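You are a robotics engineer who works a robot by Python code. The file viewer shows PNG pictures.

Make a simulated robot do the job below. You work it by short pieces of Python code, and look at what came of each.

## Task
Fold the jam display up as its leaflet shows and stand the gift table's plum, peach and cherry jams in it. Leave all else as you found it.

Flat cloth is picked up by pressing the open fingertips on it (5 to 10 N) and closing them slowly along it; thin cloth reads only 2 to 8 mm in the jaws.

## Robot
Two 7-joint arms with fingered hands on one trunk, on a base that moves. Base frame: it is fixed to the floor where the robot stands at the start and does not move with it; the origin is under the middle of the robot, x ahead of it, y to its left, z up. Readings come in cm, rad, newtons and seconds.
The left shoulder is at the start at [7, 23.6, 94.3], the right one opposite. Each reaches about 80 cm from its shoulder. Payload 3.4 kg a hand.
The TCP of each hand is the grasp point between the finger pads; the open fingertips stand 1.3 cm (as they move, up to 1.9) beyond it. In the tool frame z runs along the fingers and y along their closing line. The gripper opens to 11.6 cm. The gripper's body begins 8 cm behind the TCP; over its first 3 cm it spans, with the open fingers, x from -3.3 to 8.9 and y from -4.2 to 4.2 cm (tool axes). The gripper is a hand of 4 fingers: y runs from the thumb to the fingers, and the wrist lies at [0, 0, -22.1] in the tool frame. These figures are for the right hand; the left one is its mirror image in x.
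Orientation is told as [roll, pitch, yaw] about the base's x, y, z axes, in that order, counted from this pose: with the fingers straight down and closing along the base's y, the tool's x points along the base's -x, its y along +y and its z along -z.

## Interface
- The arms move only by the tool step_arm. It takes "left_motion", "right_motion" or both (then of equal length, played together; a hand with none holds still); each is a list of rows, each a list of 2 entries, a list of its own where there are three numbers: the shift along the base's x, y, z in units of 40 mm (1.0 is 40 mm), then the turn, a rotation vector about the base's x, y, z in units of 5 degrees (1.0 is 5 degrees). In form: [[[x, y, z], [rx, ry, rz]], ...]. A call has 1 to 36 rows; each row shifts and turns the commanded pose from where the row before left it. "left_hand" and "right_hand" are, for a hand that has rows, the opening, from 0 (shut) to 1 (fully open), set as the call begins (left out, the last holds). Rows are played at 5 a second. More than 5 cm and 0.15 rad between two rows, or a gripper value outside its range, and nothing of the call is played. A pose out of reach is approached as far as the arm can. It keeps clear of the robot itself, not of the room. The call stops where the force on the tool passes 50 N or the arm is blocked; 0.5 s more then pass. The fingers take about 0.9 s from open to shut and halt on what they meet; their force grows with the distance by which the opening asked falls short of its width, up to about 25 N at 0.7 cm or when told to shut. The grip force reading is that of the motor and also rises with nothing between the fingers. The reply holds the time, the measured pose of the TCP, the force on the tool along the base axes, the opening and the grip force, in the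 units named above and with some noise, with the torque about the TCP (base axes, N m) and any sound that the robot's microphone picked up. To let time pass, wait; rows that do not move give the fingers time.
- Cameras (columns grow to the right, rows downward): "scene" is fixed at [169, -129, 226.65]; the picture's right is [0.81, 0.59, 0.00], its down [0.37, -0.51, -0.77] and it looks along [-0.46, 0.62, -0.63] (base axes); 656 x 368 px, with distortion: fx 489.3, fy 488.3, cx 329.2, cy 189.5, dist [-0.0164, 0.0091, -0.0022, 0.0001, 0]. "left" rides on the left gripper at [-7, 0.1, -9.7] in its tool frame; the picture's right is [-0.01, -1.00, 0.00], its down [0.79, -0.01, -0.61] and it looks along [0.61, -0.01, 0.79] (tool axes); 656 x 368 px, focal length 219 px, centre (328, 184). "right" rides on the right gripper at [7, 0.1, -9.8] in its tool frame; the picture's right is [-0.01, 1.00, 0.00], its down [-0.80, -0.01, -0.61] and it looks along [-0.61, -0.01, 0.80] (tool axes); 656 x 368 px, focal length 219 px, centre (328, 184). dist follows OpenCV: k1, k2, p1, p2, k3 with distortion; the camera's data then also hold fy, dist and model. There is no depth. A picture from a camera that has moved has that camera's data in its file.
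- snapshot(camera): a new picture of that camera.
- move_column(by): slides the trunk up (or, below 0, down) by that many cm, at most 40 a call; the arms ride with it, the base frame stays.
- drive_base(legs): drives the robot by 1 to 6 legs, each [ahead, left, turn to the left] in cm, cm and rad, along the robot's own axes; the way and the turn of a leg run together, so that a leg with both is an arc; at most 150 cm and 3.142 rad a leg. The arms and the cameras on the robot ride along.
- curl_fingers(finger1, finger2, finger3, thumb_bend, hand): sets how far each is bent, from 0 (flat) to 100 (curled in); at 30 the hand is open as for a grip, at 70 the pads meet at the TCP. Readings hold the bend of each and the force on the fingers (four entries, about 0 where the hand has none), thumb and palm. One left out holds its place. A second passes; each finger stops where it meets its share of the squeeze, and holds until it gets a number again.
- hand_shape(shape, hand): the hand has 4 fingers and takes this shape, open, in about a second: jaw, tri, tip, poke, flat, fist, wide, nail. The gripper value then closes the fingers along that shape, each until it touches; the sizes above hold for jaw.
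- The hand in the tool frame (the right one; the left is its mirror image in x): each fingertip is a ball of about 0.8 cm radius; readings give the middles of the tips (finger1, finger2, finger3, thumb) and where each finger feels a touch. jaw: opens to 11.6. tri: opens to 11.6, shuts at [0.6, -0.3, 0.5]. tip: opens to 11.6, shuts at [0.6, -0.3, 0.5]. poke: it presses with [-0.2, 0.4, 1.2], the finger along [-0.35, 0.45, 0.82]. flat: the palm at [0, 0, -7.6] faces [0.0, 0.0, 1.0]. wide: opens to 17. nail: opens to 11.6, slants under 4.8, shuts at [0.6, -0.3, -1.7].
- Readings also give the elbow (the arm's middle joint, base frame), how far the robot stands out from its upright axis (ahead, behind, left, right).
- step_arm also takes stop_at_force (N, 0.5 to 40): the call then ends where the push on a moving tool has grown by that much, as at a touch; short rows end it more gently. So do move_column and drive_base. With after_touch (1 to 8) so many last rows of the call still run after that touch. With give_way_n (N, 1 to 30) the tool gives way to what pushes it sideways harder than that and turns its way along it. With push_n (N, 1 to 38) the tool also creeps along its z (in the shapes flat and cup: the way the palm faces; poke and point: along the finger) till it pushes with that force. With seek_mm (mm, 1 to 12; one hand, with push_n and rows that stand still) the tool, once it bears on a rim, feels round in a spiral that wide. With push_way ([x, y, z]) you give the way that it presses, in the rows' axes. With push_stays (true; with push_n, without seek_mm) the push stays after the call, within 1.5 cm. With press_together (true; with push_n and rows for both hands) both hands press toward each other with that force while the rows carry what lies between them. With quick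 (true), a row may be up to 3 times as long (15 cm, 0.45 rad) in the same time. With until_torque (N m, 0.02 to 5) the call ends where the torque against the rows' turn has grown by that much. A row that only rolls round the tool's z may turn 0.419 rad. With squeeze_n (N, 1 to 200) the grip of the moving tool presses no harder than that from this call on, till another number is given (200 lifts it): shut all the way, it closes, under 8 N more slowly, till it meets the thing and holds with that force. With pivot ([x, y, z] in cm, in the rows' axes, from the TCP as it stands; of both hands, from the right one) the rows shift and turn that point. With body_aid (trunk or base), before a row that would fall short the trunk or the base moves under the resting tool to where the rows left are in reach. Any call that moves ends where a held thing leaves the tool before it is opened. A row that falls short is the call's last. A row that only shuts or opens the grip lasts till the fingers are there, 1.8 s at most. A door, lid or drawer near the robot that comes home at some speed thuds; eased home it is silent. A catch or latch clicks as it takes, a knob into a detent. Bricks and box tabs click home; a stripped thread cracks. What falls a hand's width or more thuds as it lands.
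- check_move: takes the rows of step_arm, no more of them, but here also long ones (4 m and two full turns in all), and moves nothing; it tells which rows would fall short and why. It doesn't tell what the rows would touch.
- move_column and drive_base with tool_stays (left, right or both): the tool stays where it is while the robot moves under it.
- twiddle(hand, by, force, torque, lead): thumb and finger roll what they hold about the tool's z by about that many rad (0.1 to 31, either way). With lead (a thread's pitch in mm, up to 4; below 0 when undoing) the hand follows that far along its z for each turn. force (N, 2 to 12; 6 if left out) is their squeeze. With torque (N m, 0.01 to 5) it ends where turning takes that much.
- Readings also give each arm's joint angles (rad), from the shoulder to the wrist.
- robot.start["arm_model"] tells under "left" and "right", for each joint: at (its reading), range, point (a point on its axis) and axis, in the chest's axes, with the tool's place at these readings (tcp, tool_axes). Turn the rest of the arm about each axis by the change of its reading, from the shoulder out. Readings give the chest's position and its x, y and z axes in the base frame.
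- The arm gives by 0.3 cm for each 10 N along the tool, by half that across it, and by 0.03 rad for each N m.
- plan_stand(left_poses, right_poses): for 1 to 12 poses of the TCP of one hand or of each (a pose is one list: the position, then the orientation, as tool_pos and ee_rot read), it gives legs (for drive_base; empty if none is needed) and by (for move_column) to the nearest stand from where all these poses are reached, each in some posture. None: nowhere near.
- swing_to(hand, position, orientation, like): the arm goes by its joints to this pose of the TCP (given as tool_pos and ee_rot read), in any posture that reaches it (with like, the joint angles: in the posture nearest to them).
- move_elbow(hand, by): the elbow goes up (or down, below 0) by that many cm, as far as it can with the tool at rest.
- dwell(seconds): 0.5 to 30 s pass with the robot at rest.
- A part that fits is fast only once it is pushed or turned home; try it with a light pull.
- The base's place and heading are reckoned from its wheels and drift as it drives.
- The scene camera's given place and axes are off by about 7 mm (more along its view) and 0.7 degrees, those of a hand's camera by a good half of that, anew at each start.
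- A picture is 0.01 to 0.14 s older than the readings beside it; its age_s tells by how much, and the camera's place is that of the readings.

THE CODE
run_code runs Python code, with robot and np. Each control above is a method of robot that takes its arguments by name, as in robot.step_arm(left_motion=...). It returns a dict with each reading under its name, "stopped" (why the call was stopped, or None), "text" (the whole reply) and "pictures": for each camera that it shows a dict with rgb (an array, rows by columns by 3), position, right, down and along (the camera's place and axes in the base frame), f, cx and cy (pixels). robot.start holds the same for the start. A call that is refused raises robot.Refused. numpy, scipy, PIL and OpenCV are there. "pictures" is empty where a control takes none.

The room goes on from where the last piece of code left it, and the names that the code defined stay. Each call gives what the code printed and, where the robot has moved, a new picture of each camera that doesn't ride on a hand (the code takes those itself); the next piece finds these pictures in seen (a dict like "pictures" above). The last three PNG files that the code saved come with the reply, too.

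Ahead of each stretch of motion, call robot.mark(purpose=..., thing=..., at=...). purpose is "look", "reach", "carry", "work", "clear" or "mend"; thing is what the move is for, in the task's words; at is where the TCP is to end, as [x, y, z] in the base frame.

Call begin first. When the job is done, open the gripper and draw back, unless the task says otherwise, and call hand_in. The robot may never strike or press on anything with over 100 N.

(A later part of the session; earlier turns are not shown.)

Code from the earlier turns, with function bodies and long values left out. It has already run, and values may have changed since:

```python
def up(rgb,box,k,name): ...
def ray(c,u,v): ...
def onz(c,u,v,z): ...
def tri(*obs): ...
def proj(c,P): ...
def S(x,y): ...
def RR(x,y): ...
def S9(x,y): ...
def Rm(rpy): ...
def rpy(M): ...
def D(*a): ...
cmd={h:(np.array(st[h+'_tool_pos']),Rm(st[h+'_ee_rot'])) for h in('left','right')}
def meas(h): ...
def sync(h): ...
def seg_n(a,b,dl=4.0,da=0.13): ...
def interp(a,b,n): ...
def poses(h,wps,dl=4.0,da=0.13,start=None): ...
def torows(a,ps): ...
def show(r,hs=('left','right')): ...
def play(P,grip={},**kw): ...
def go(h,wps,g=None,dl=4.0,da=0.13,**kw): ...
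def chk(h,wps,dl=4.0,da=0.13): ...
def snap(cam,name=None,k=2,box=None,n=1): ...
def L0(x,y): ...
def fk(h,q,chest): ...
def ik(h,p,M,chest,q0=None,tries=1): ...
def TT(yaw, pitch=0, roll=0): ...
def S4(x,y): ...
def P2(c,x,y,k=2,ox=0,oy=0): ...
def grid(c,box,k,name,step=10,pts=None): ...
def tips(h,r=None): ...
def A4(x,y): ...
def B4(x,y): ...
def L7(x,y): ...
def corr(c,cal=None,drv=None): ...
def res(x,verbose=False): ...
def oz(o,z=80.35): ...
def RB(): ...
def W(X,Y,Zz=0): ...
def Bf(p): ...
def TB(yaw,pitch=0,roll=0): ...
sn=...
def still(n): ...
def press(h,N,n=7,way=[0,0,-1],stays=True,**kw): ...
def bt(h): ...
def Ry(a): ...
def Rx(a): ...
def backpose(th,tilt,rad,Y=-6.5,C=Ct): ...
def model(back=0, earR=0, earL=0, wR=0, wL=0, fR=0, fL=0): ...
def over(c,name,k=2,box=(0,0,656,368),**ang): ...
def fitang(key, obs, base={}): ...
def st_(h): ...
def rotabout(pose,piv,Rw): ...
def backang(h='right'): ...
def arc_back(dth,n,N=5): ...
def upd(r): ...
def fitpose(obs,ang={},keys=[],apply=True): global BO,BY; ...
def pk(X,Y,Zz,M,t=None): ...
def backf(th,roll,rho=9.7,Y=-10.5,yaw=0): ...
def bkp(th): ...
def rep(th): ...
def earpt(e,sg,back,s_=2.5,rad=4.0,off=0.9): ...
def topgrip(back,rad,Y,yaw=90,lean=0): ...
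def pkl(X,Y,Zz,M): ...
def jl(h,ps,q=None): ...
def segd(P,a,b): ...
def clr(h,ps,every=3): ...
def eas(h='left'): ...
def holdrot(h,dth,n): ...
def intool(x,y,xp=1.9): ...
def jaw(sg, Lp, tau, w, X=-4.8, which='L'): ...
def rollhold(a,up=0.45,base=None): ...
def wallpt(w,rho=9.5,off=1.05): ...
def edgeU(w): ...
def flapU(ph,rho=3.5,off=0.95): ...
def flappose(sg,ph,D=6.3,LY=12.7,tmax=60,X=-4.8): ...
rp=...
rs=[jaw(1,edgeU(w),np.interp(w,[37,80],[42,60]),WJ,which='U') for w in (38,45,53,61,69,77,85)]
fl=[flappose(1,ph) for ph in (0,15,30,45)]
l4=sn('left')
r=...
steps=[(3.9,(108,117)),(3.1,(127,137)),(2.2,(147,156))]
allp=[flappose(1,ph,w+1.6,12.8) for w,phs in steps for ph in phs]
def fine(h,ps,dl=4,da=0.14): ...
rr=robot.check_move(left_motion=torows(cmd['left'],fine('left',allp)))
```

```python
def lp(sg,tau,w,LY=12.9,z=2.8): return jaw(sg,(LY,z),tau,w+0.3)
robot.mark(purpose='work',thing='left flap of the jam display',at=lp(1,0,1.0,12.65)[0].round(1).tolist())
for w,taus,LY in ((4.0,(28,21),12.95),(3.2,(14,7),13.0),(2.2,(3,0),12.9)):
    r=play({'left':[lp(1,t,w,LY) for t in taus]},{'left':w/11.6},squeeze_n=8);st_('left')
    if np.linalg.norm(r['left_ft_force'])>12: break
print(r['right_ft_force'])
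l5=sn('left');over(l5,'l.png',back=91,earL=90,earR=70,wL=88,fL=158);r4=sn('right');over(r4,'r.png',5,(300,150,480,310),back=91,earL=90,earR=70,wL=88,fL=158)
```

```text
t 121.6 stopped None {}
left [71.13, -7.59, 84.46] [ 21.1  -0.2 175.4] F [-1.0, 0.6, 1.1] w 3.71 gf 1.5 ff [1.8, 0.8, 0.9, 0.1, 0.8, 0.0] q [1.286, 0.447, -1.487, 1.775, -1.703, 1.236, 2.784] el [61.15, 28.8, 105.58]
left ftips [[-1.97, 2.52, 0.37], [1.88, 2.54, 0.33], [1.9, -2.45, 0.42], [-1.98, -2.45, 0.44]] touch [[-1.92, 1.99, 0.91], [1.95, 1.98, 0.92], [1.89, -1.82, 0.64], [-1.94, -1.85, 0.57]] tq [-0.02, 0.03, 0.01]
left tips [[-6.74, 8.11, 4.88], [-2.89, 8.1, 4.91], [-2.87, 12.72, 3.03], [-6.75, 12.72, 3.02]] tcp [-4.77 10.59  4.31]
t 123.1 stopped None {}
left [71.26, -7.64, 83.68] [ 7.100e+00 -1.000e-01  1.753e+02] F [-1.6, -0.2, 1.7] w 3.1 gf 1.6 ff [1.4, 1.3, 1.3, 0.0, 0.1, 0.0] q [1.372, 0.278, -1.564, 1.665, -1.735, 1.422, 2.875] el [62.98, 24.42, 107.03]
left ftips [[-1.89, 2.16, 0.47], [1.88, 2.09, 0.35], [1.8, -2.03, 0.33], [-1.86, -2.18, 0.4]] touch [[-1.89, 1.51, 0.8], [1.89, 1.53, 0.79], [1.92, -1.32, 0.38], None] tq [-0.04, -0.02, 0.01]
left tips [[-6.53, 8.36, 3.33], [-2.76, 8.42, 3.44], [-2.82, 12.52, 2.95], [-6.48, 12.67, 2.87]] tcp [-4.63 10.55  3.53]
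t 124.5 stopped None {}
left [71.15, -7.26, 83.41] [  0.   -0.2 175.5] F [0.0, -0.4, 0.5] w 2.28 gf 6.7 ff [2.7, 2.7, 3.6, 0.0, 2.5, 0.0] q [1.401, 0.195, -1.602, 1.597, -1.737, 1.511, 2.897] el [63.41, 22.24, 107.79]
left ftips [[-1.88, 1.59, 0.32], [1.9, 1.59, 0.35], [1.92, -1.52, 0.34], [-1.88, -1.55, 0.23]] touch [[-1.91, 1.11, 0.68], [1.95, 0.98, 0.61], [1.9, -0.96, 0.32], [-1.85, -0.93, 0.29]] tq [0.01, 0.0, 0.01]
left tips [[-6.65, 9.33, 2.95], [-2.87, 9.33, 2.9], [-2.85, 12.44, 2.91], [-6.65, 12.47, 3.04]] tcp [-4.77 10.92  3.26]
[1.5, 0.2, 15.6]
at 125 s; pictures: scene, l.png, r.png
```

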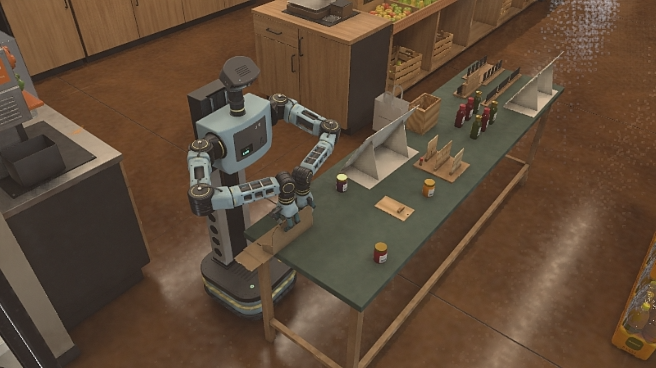

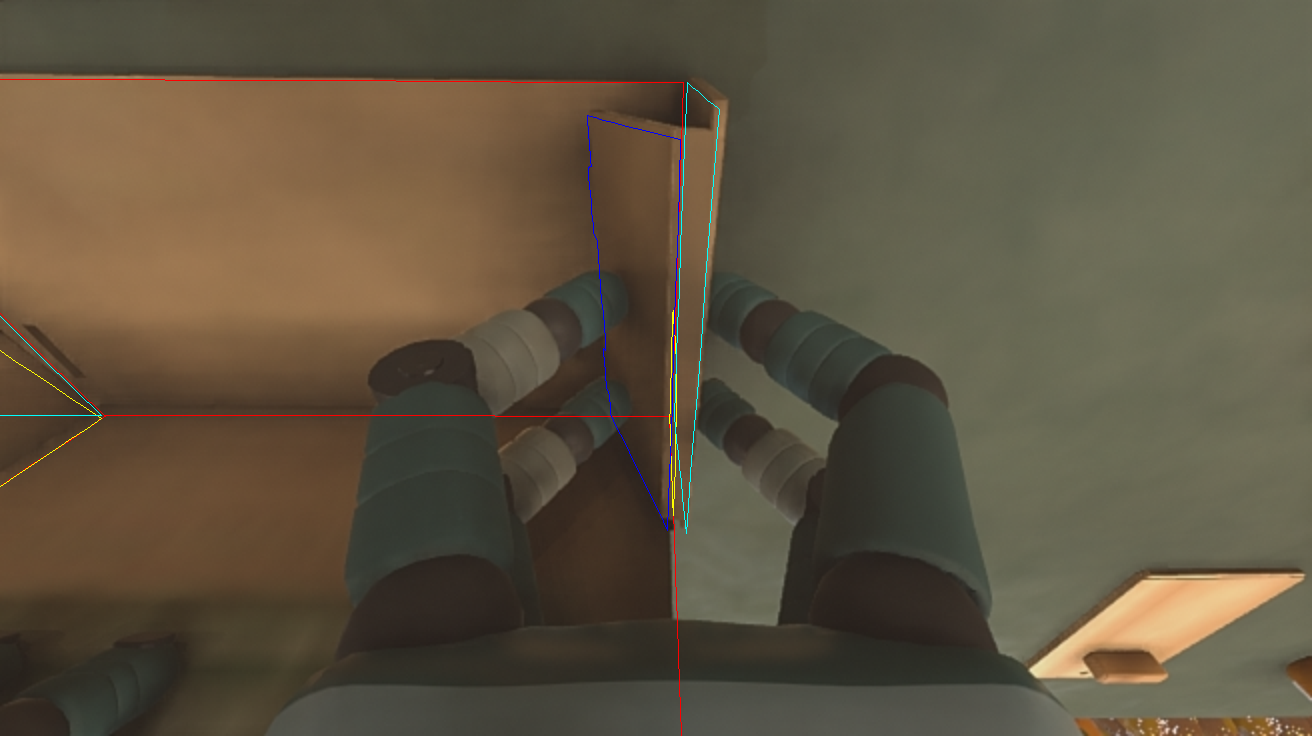

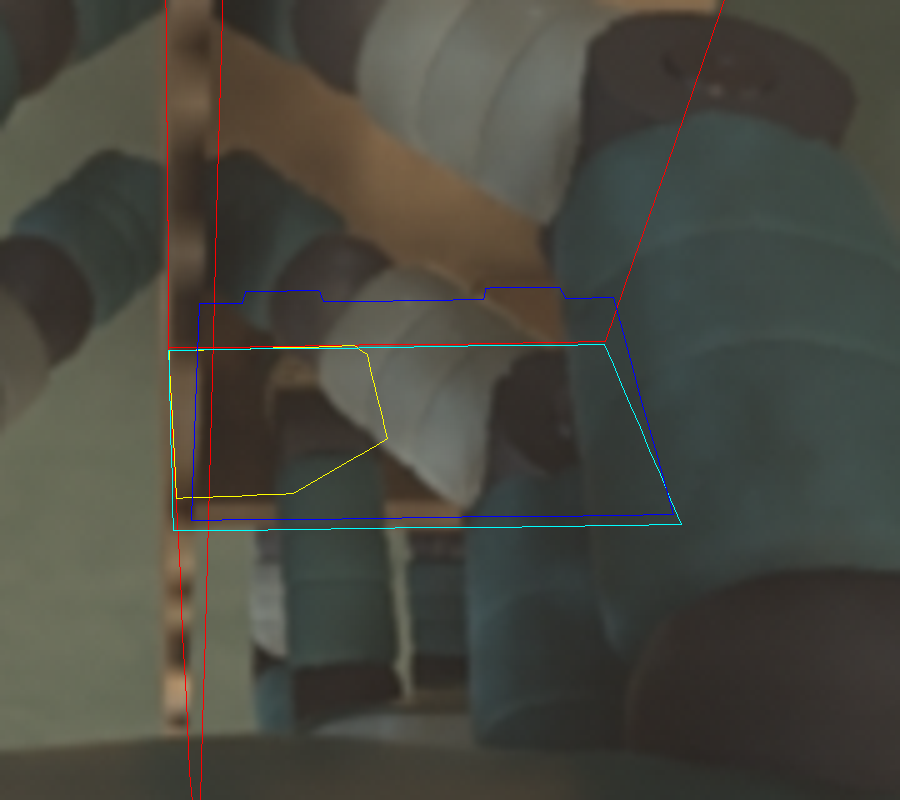

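```python
M0=TB(180,0,0)
r=play({'left':[(W(-4.8,11.25,3.0),M0),(W(-4.8,11.45,2.9),M0)]+[(W(-4.8,11.45,2.9),M0)]*4},{'left':0.0},squeeze_n=15);st_('left')
print([l for l in r['text'].split('\n') if not l.startswith(('left','right'))],r['right_ft_force'])
l5=sn('left');over(l5,'l.png',back=91,earL=90,earR=70,wL=90,fL=180);up(l5['rgb'],(280,20,420,160),7,'a.png')
```

```text
t 126.0 stopped None {}
left [71.12, -7.09, 83.26] [ 3.000e-01 -1.000e-01  1.754e+02] F [1.1, -5.3, 6.3] w 2.05 gf 14.8 ff [13.6, 13.1, 11.1, 0.1, 8.7, 0.1] q [1.4, 0.206, -1.602, 1.607, -1.74, 1.503, 2.896] el [63.46, 22.27, 107.75]
left ftips [[-1.88, 1.59, 0.32], [1.9, 1.59, 0.35], [1.84, -1.36, 0.28], [-1.82, -1.41, 0.3]] touch [[-1.85, 1.0, 0.49], [1.93, 1.05, 0.53], [1.9, -0.91, 0.36], [-1.92, -0.79, 0.35]] tq [-0.14, -0.02, 0.04]
left tips [[-6.7, 9.5, 2.8], [-2.92, 9.49, 2.77], [-2.97, 12.44, 2.82], [-6.63, 12.5, 2.81]] tcp [-4.81 11.09  3.11]
['t: 126.0', 'trunk travel left (down, up): [-63.2, 30.8]', 'robot x, y, heading: [29.57, -3.77, 0.007]', 'stands out: [50.4, 26.3, 31.8, 48.6]', 'chest position: [29.5, -4.09, 112.51]', 'chest axes: [[1.0, 0.0032, -0.0009], [-0.0032, 1.0, 0.0007], [0.0009, -0.0007, 1.0]]'] [1.0, 3.3, 15.1]
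at 126 s; pictures: scene, l.png, a.png
```

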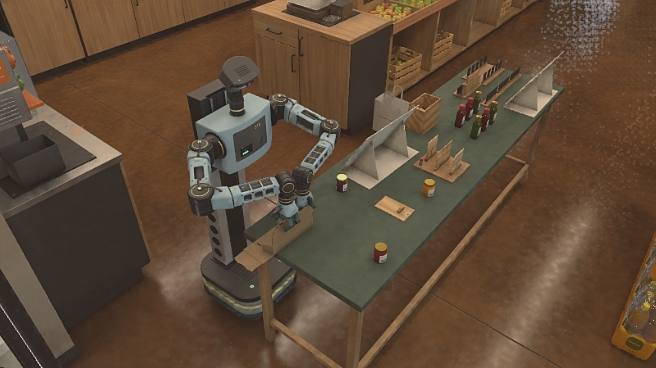

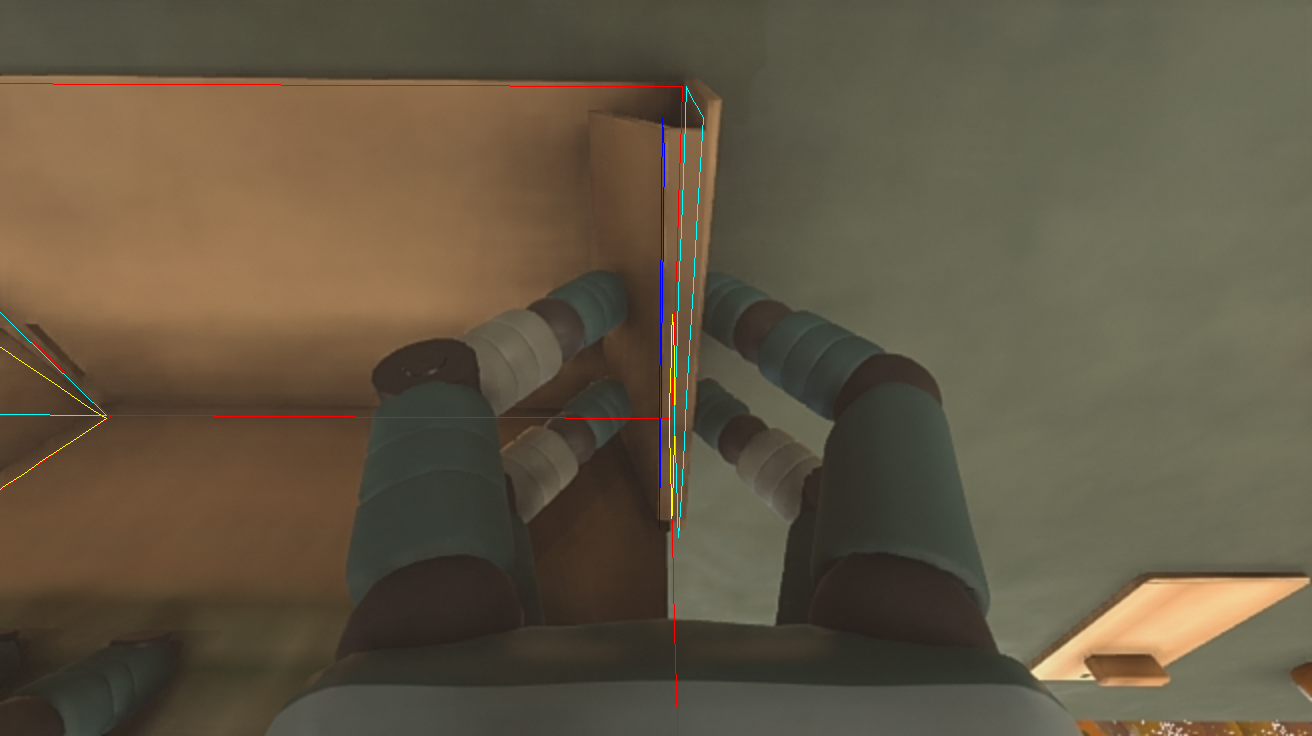

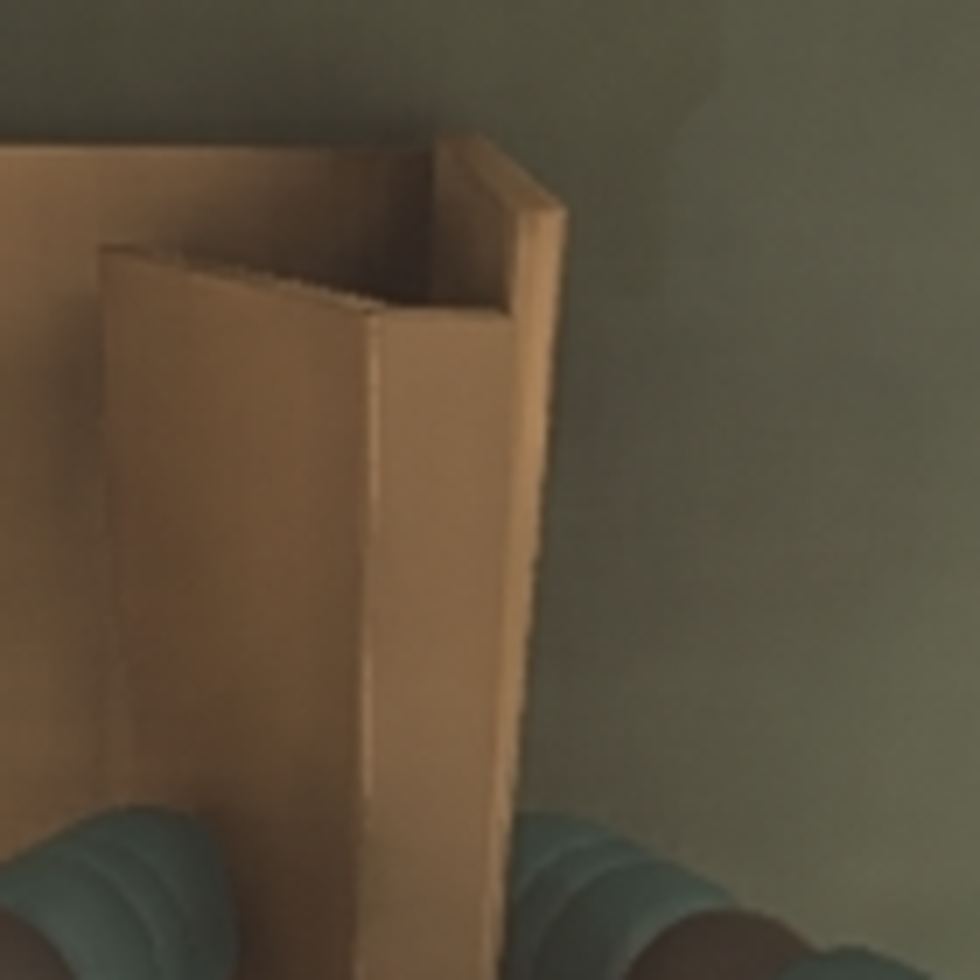

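```python
c0=cmd['left'];piv=W(-4.8,12.3,2.8)
ps=[rotabout((c0[0]+[0,0,0.3*min(1,k/2)],c0[1]),piv+[0,0,0.3*min(1,k/2)],RB()@Rx(-2.5*k)@RB().T) for k in (1,2,3,4)]
r=play({'left':ps+[ps[-1]]*2});st_('left')
print([l for l in r['text'].split('\n') if not l.startswith(('left','right','chest','trunk','robot','stands'))],r['right_ft_force'])
l5=sn('left');over(l5,'l.png',back=91,earL=90,earR=70,wL=90,fL=180);up(l5['rgb'],(280,20,420,160),7,'a.png')
```

```text
t 128.2 stopped None {}
left [71.19, -6.69, 83.31] [  9.7  -0.2 175.6] F [-0.6, -0.3, 0.4] w 1.47 gf 15.0 ff [9.7, 9.1, 10.6, 0.0, 8.7, 0.0] q [1.349, 0.34, -1.553, 1.709, -1.738, 1.381, 2.855] el [62.66, 26.13, 106.71]
left ftips [[-1.91, 1.13, 0.28], [1.82, 1.1, 0.31], [1.88, -1.06, 0.23], [-1.83, -1.02, 0.2]] touch [[-1.95, 0.51, 0.21], [1.86, 0.47, 0.17], [2.03, -0.43, 0.35], [-1.85, -0.44, 0.31]] tq [0.05, 0.03, 0.01]
left tips [[-6.69, 10.33, 3.08], [-2.96, 10.36, 3.03], [-2.9, 12.5, 2.75], [-6.61, 12.46, 2.8]] tcp [-4.78 11.49  3.16]
['t: 128.2'] [2.2, 0.0, 15.3]
at 128 s; pictures: scene, l.png, a.png
```

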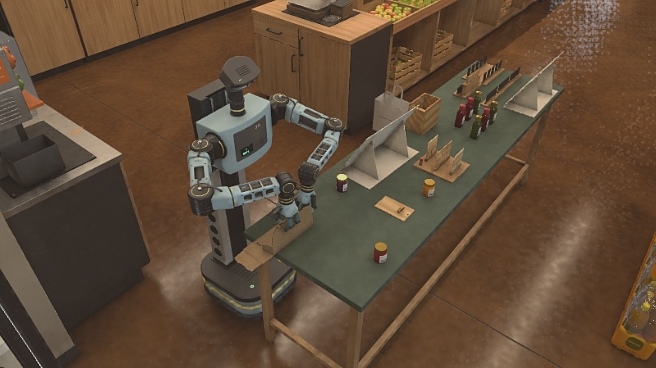

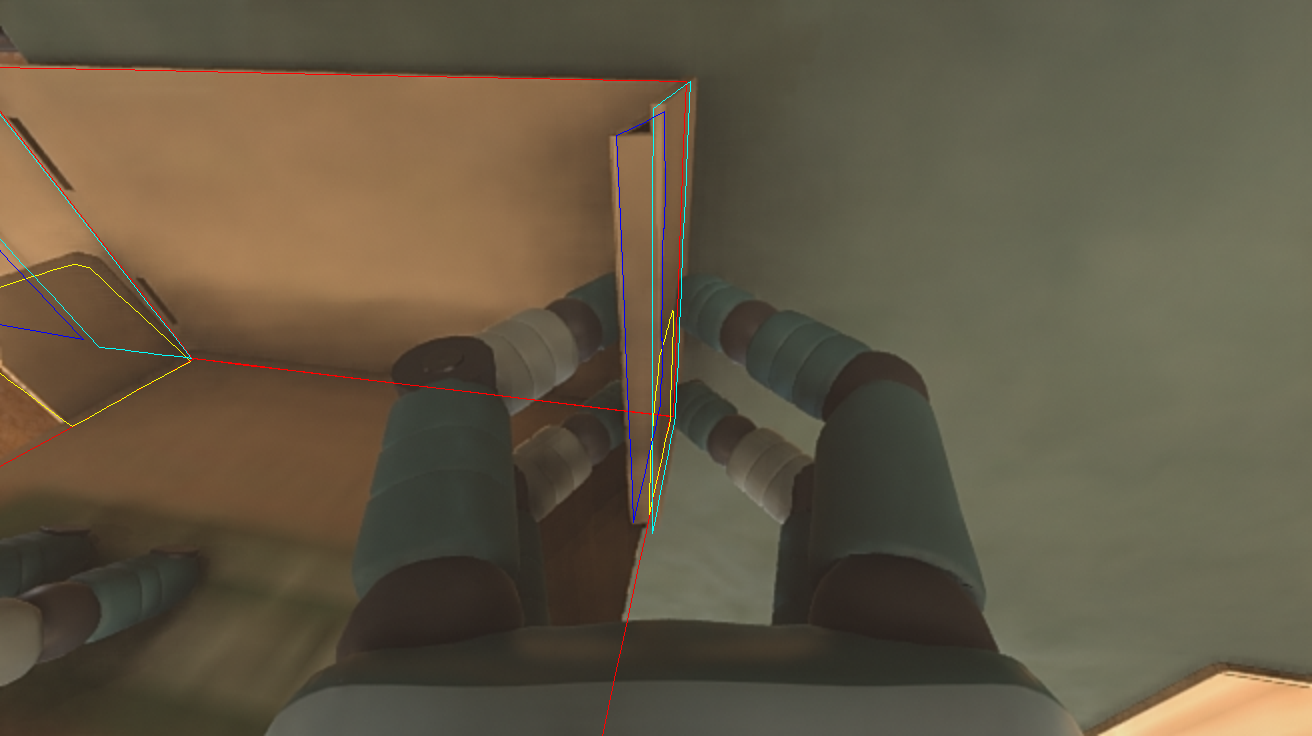

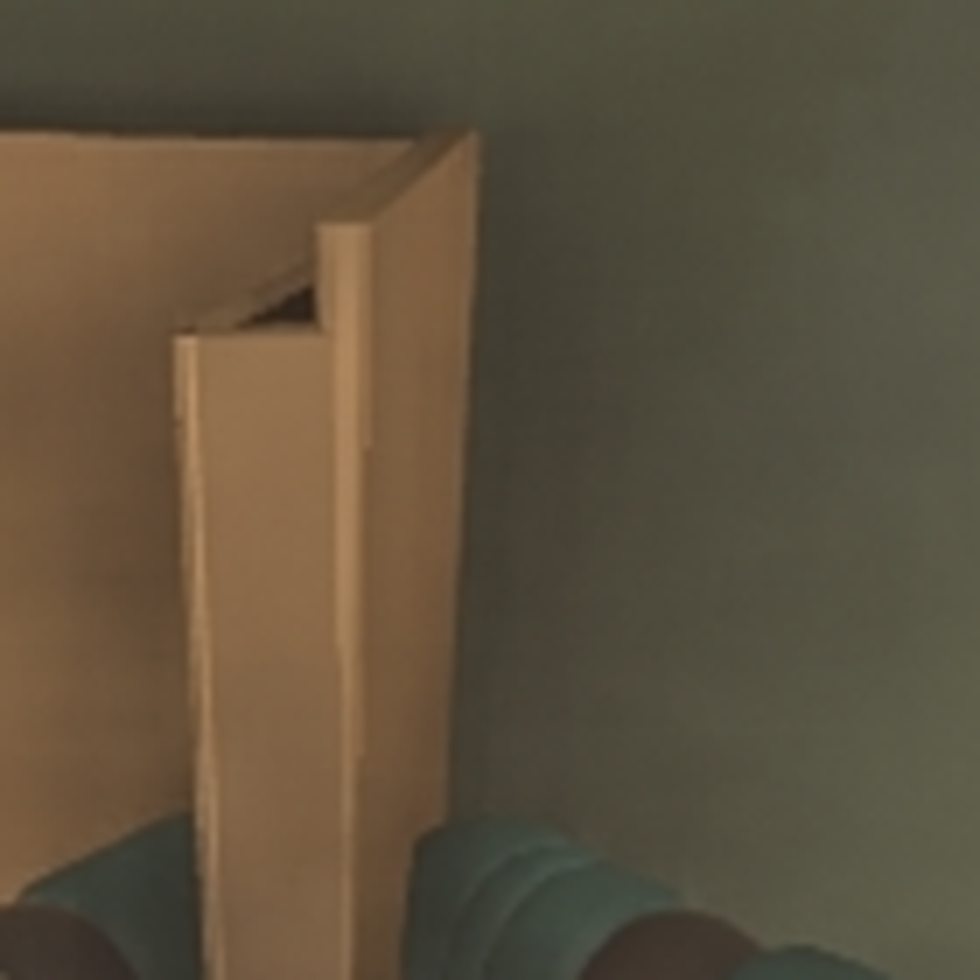

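```python
def extra(r): print('extra',[l for l in r['text'].split('\n') if not l.startswith(('left_','right_','chest','trunk','robot','stands','t:'))])
extra(r)
c0=cmd['left'];piv=W(-4.8,12.3,2.8)
ps=[rotabout(c0,piv,RB()@Rx(3.5*k)@RB().T) for k in (1,2,3,4)]
r=play({'left':ps+[ps[-1]]*1});st_('left');extra(r);print(r['right_ft_force'])
l5=sn('left');over(l5,'l.png',back=91,earL=90,earR=70,wL=90,fL=180);up(l5['rgb'],(280,20,420,160),7,'a.png')
```

```text
extra ["left joints allow a turn about the tool's z of: [5.76, -0.175]"]
t 130.2 stopped None {}
left [71.17, -6.82, 83.38] [ -4.   -0.2 175.7] F [-2.4, 0.8, 1.1] w 1.44 gf 15.2 ff [10.6, 10.6, 11.3, 0.1, 9.5, 0.1] q [1.415, 0.154, -1.621, 1.56, -1.737, 1.562, 2.909] el [63.73, 21.03, 108.26]
left ftips [[-1.92, 0.98, 0.2], [1.85, 1.0, 0.12], [1.88, -1.0, 0.29], [-1.92, -1.17, 0.15]] touch [[-1.84, 0.39, 0.38], [2.01, 0.4, 0.28], [1.89, -0.5, 0.25], [-1.94, -0.47, 0.19]] tq [-0.03, -0.03, 0.03]
left tips [[-6.7, 10.39, 2.97], [-2.93, 10.38, 3.04], [-2.91, 12.38, 3.0], [-6.71, 12.53, 3.17]] tcp [-4.79 11.36  3.23]
extra ["left joints allow a turn about the tool's z of: [5.76, -0.349]"]
[0.7, 0.8, 15.4]
at 130 s; pictures: scene, l.png, a.png
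```

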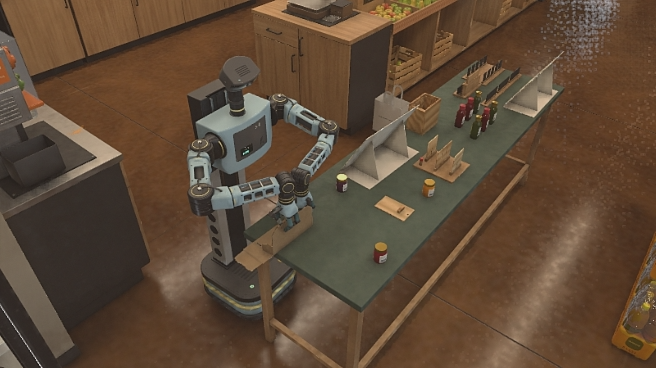

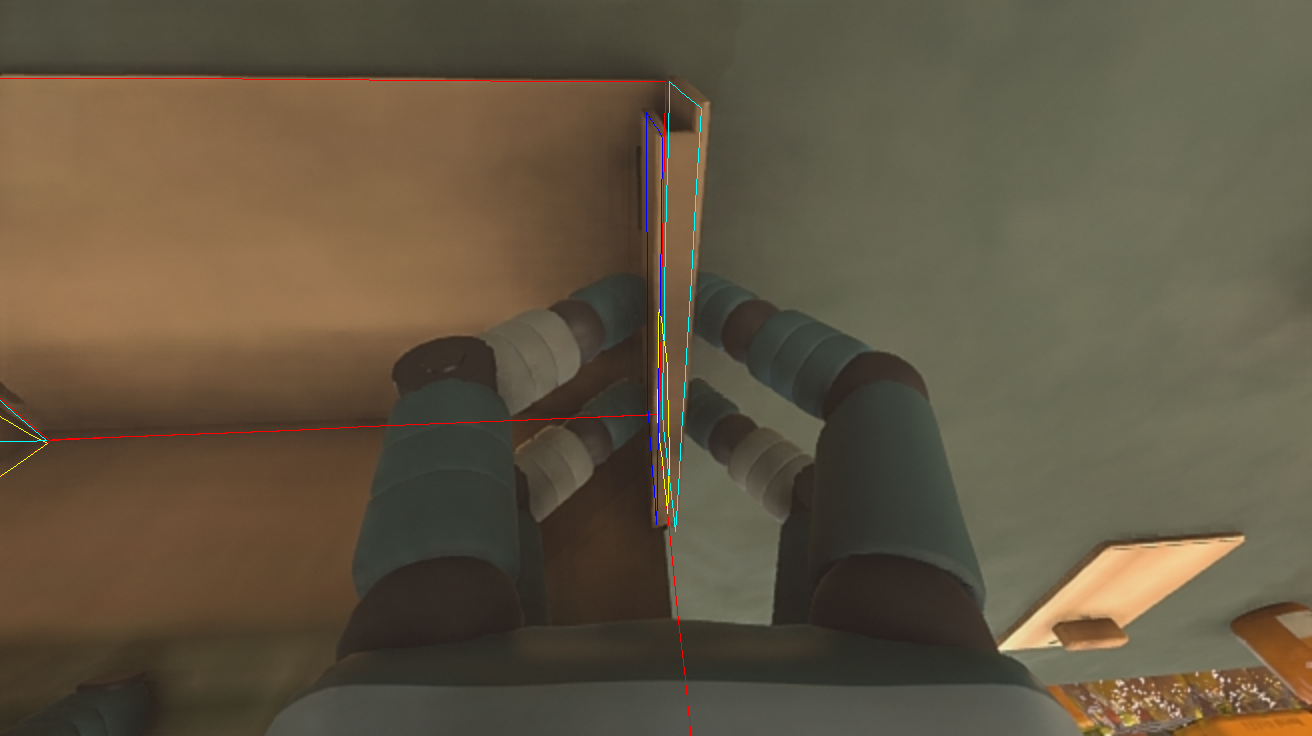

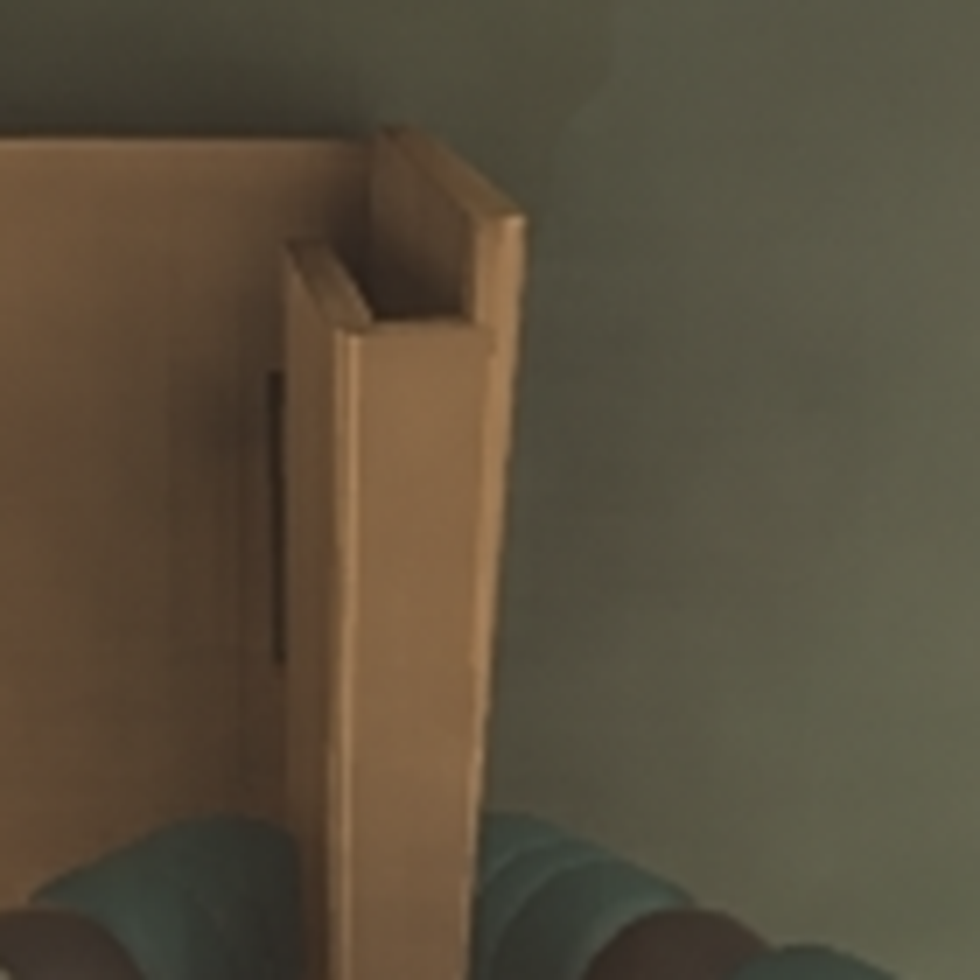

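```python
print(r['text'])
r=play({'left':[cmd['left']]*3},{'left':2.6/11.6});st_('left');extra(r)
l5=sn('left');over(l5,'l.png',back=91,earL=90,earR=70,wL=90,fL=180);up(l5['rgb'],(280,20,420,160),7,'a.png')
```

```text
t: 130.2
left_tool_pos: [71.17, -6.82, 83.38]
left_ee_rot: [-0.069, -0.003, 3.067]
left_ft_force: [-2.4, 0.8, 1.1]
left_torque: [-0.03, -0.03, 0.03]
left_width: 1.44
left_finger_force: 15.2
left_shape: jaw
left_bend: [70.0, 70.0, 69.0, 66.0]
left_finger forces: [10.6, 10.6, 11.3, 0.1, 9.5, 0.1]
left_fingertips: [[-1.92, 0.98, 0.2], [1.85, 1.0, 0.12], [1.88, -1.0, 0.29], [-1.92, -1.17, 0.15]]
left_touch: [[-1.84, 0.39, 0.38], [2.01, 0.4, 0.28], [1.89, -0.5, 0.25], [-1.94, -0.47, 0.19]]
left_joint angles: [1.415, 0.154, -1.621, 1.56, -1.737, 1.562, 2.909]
left_elbow: [63.73, 21.03, 108.26]
right_tool_pos: [74.64, -21.38, 90.34]
right_ee_rot: [-0.004, 0.001, 1.49]
right_ft_force: [0.7, 0.8, 15.4]
right_still pressing with: 15
right_torque: [0.01, -0.04, -0.04]
right_width: 0.16
right_finger_force: 24.7
right_shape: jaw
right_bend: [71.0, 71.0, 71.0, 73.0]
right_finger forces: [26.4, 24.8, 26.5, 0.0, 25.6, 0.0]
right_fingertips: [[1.88, 0.66, 0.26], [-1.93, 0.6, 0.34], [-1.89, -0.67, 0.36], [1.93, -0.53, 0.35]]
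right_touch: [[1.88, 0.08, 0.38], [-1.95, 0.09, 0.42], [-1.86, -0.23, 0.4], [1.95, -0.15, 0.29]]
right_joint angles: [1.536, 0.848, -1.534, 1.89, -1.593, 1.587, 1.126]
right_elbow: [56.85, -45.93, 112.11]
left joints allow a turn about the tool's z of: [5.76, -0.349]
trunk travel left (down, up): [-63.2, 30.8]
robot x, y, heading: [29.57, -3.76, 0.007]
stands out: [50.4, 26.3, 30.5, 48.6]
chest position: [29.55, -4.09, 112.57]
chest axes: [[1.0, 0.0033, -0.001], [-0.0033, 1.0, 0.0002], [0.001, -0.0002, 1.0]]
t 131.6 stopped None {}
left [71.24, -6.79, 83.27] [ -3.9  -0.3 175.7] F [0.8, 1.2, 0.3] w 2.66 gf 0.0 ff [0.0, 0.0, 0.0, 0.0, 0.0, 0.0] q [1.414, 0.154, -1.623, 1.559, -1.738, 1.562, 2.909] el [63.73, 21.03, 108.26]
left ftips [[-1.93, 2.1, 0.4], [1.91, 2.02, 0.39], [1.96, -1.99, 0.43], [-1.82, -2.07, 0.37]] touch None tq [0.01, -0.06, 0.01]
left tips [[-6.65, 9.32, 2.59], [-2.81, 9.41, 2.58], [-2.76, 13.42, 2.82], [-6.54, 13.48, 2.9]] tcp [-4.72 11.4   3.12]
extra ["left joints allow a turn about the tool's z of: [5.76, -0.349]"]
at 132 s; pictures: scene, l.png, a.png
```

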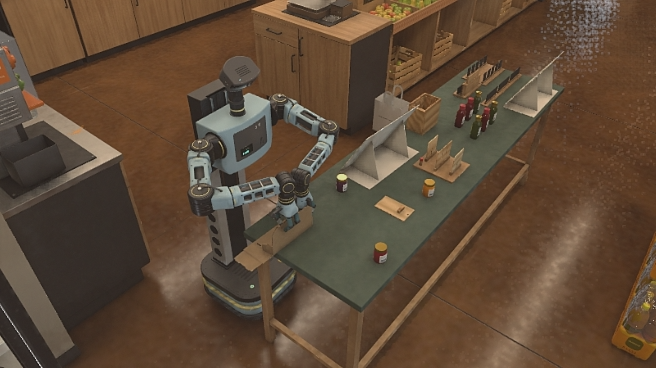

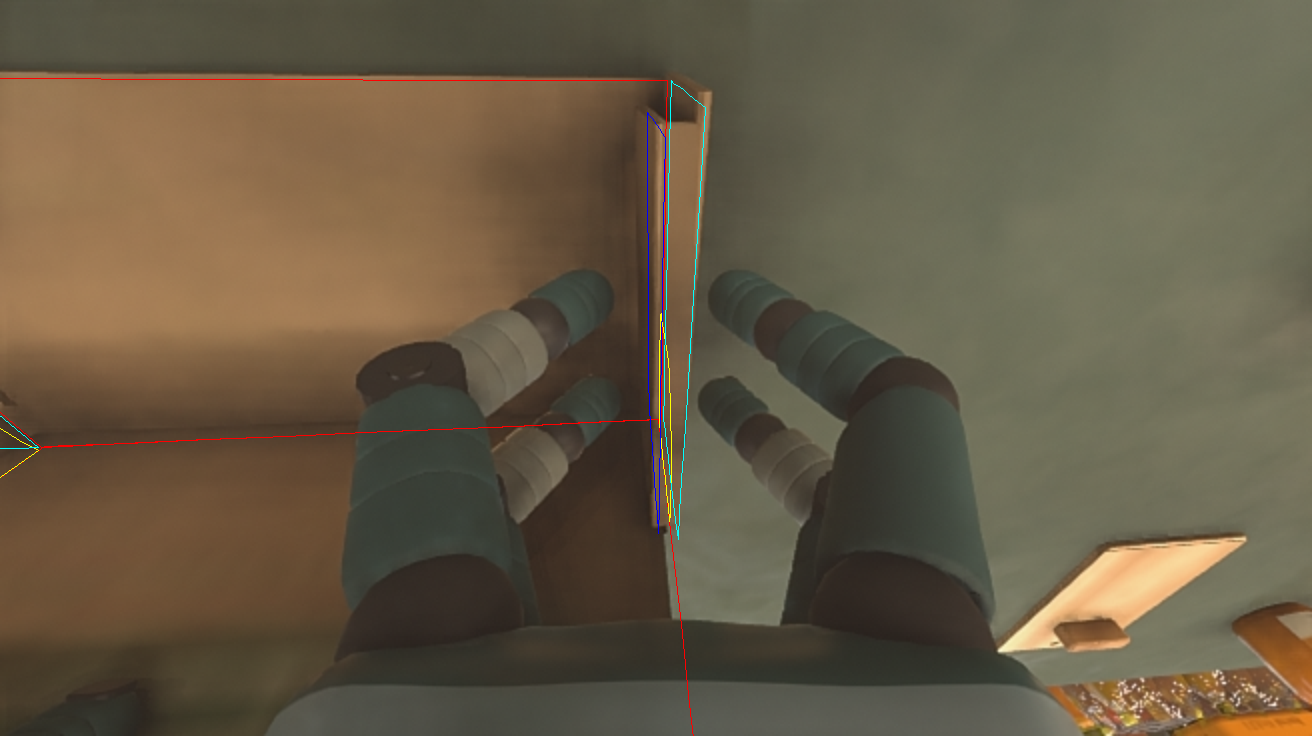

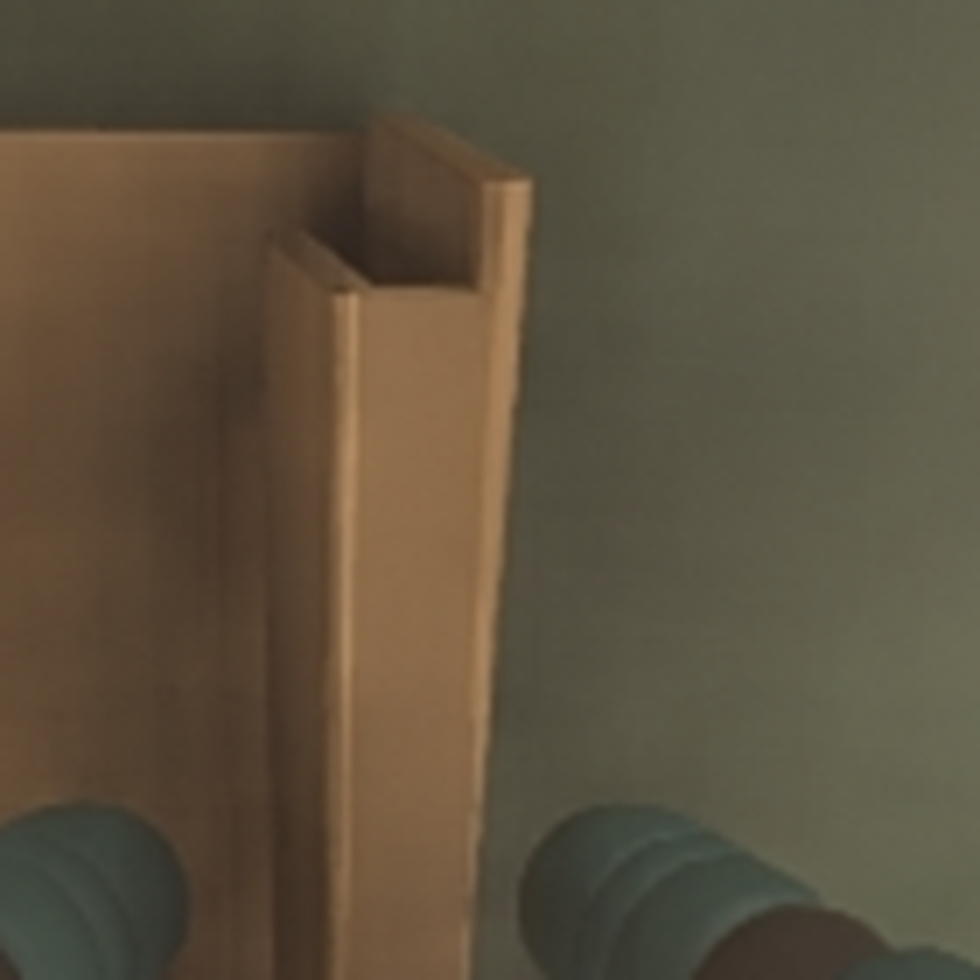

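```python
r4=sn('right',n=6);over(r4,'r.png',10,(325,195,400,275),back=91,earL=90,earR=70,wL=90,fL=180);up(r4['rgb'],(325,195,400,275),10,'a.png')
s4=sn('scene',n=6);up(s4['rgb'],(270,190,330,250),14,'b.png')
```

```text
at 132 s; pictures: r.png, a.png, b.png
```

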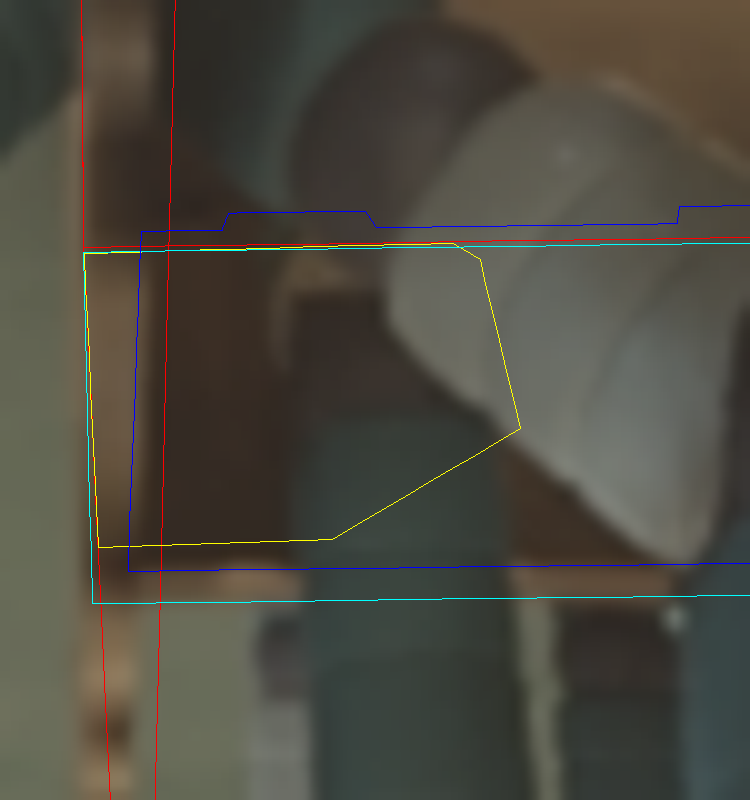

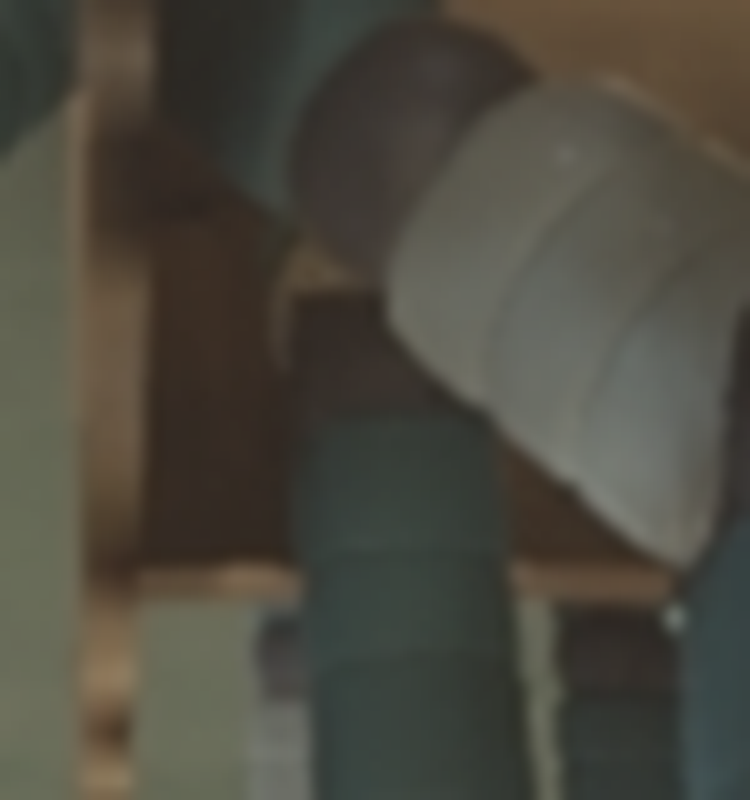

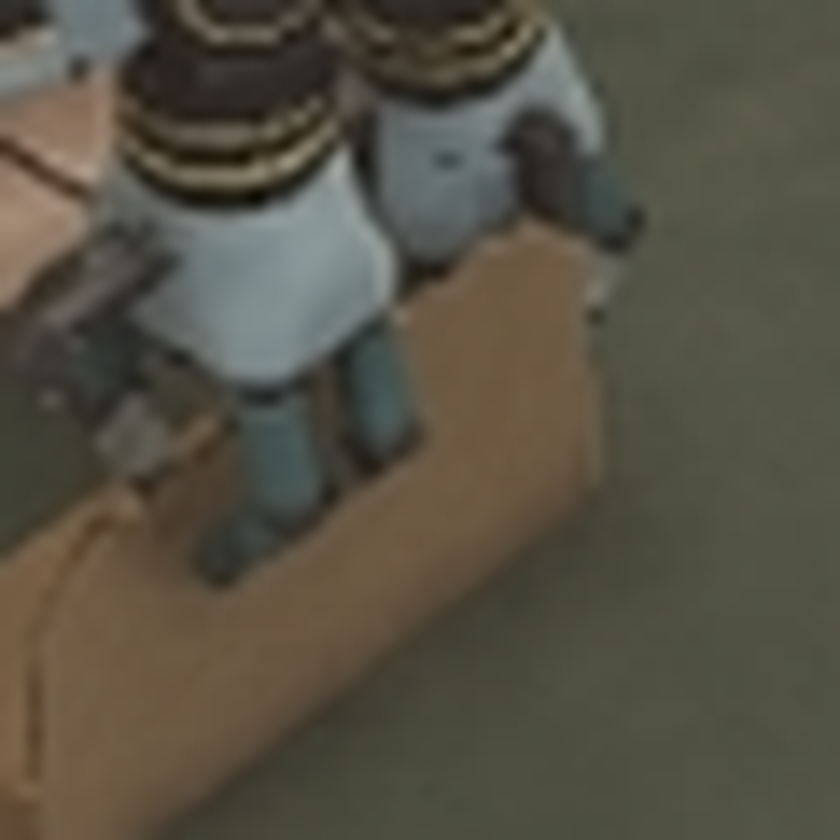

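```python
sync('left')
robot.mark(purpose='work',thing='left flap of the jam display (press tabs home)',at=W(-5.2,13.35,6.9).round(1).tolist())
r=go('left',[(W(-5,11.4,7.6),TB(180,0,0),2),(W(-5.2,13.35,7.7),None,1),(W(-5.2,13.35,7.3),None,1)]);st_('left')
l5=sn('left');up(l5['rgb'],(220,20,420,300),4,'a.png')
r=press('left',9,n=6,stays=False);st_('left');extra(r);print(r['right_ft_force'])
l6=sn('left');up(l6['rgb'],(220,20,420,300),4,'b.png')
```

```text
t 132.9 stopped None {}
left [71.0, -4.83, 87.52] [ 0.000e+00 -1.000e-01  1.756e+02] F [-0.2, 0.2, 0.2] w 2.66 gf 0.1 ff [0.1, 0.0, 0.1, 0.1, 0.1, 0.0] q [1.457, 0.288, -1.541, 1.709, -1.681, 1.583, 2.909] el [63.37, 24.58, 109.68]
left ftips [[-1.93, 2.1, 0.4], [1.94, 2.1, 0.5], [1.96, -1.99, 0.43], [-1.82, -2.07, 0.37]] touch None tq [0.01, 0.02, 0.0]
left tips [[-7.04, 11.23, 6.97], [-3.17, 11.23, 6.87], [-3.15, 15.32, 6.94], [-6.93, 15.4, 7.0]] tcp [-5.11 13.33  7.37]
t 134.3 stopped None {'heard': 'click, click'}
left [70.95, -5.09, 86.88] [  0.3   0.2 175.7] F [-1.1, -0.6, 9.1] w 2.65 gf 0.0 ff [4.1, 5.1, 0.0, 0.0, 0.0, 0.0] q [1.445, 0.29, -1.548, 1.705, -1.693, 1.566, 2.906] el [63.15, 24.93, 109.05]
left ftips [[-1.93, 2.1, 0.4], [1.9, 1.99, 0.39], [1.96, -1.99, 0.43], [-1.82, -2.07, 0.37]] touch [[-1.94, 2.1, 1.25], [1.92, 2.03, 1.25], None, None] tq [-0.19, 0.0, 0.02]
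left tips [[-7.06, 10.96, 6.33], [-3.23, 11.08, 6.36], [-3.18, 15.06, 6.3], [-6.96, 15.13, 6.34]] tcp [-5.14 13.07  6.73]
extra ["left joints allow a turn about the tool's z of: [5.76, -0.175]", 'heard: click, click']
[1.8, 0.0, 15.2]
at 134 s; pictures: scene, a.png, b.png
```

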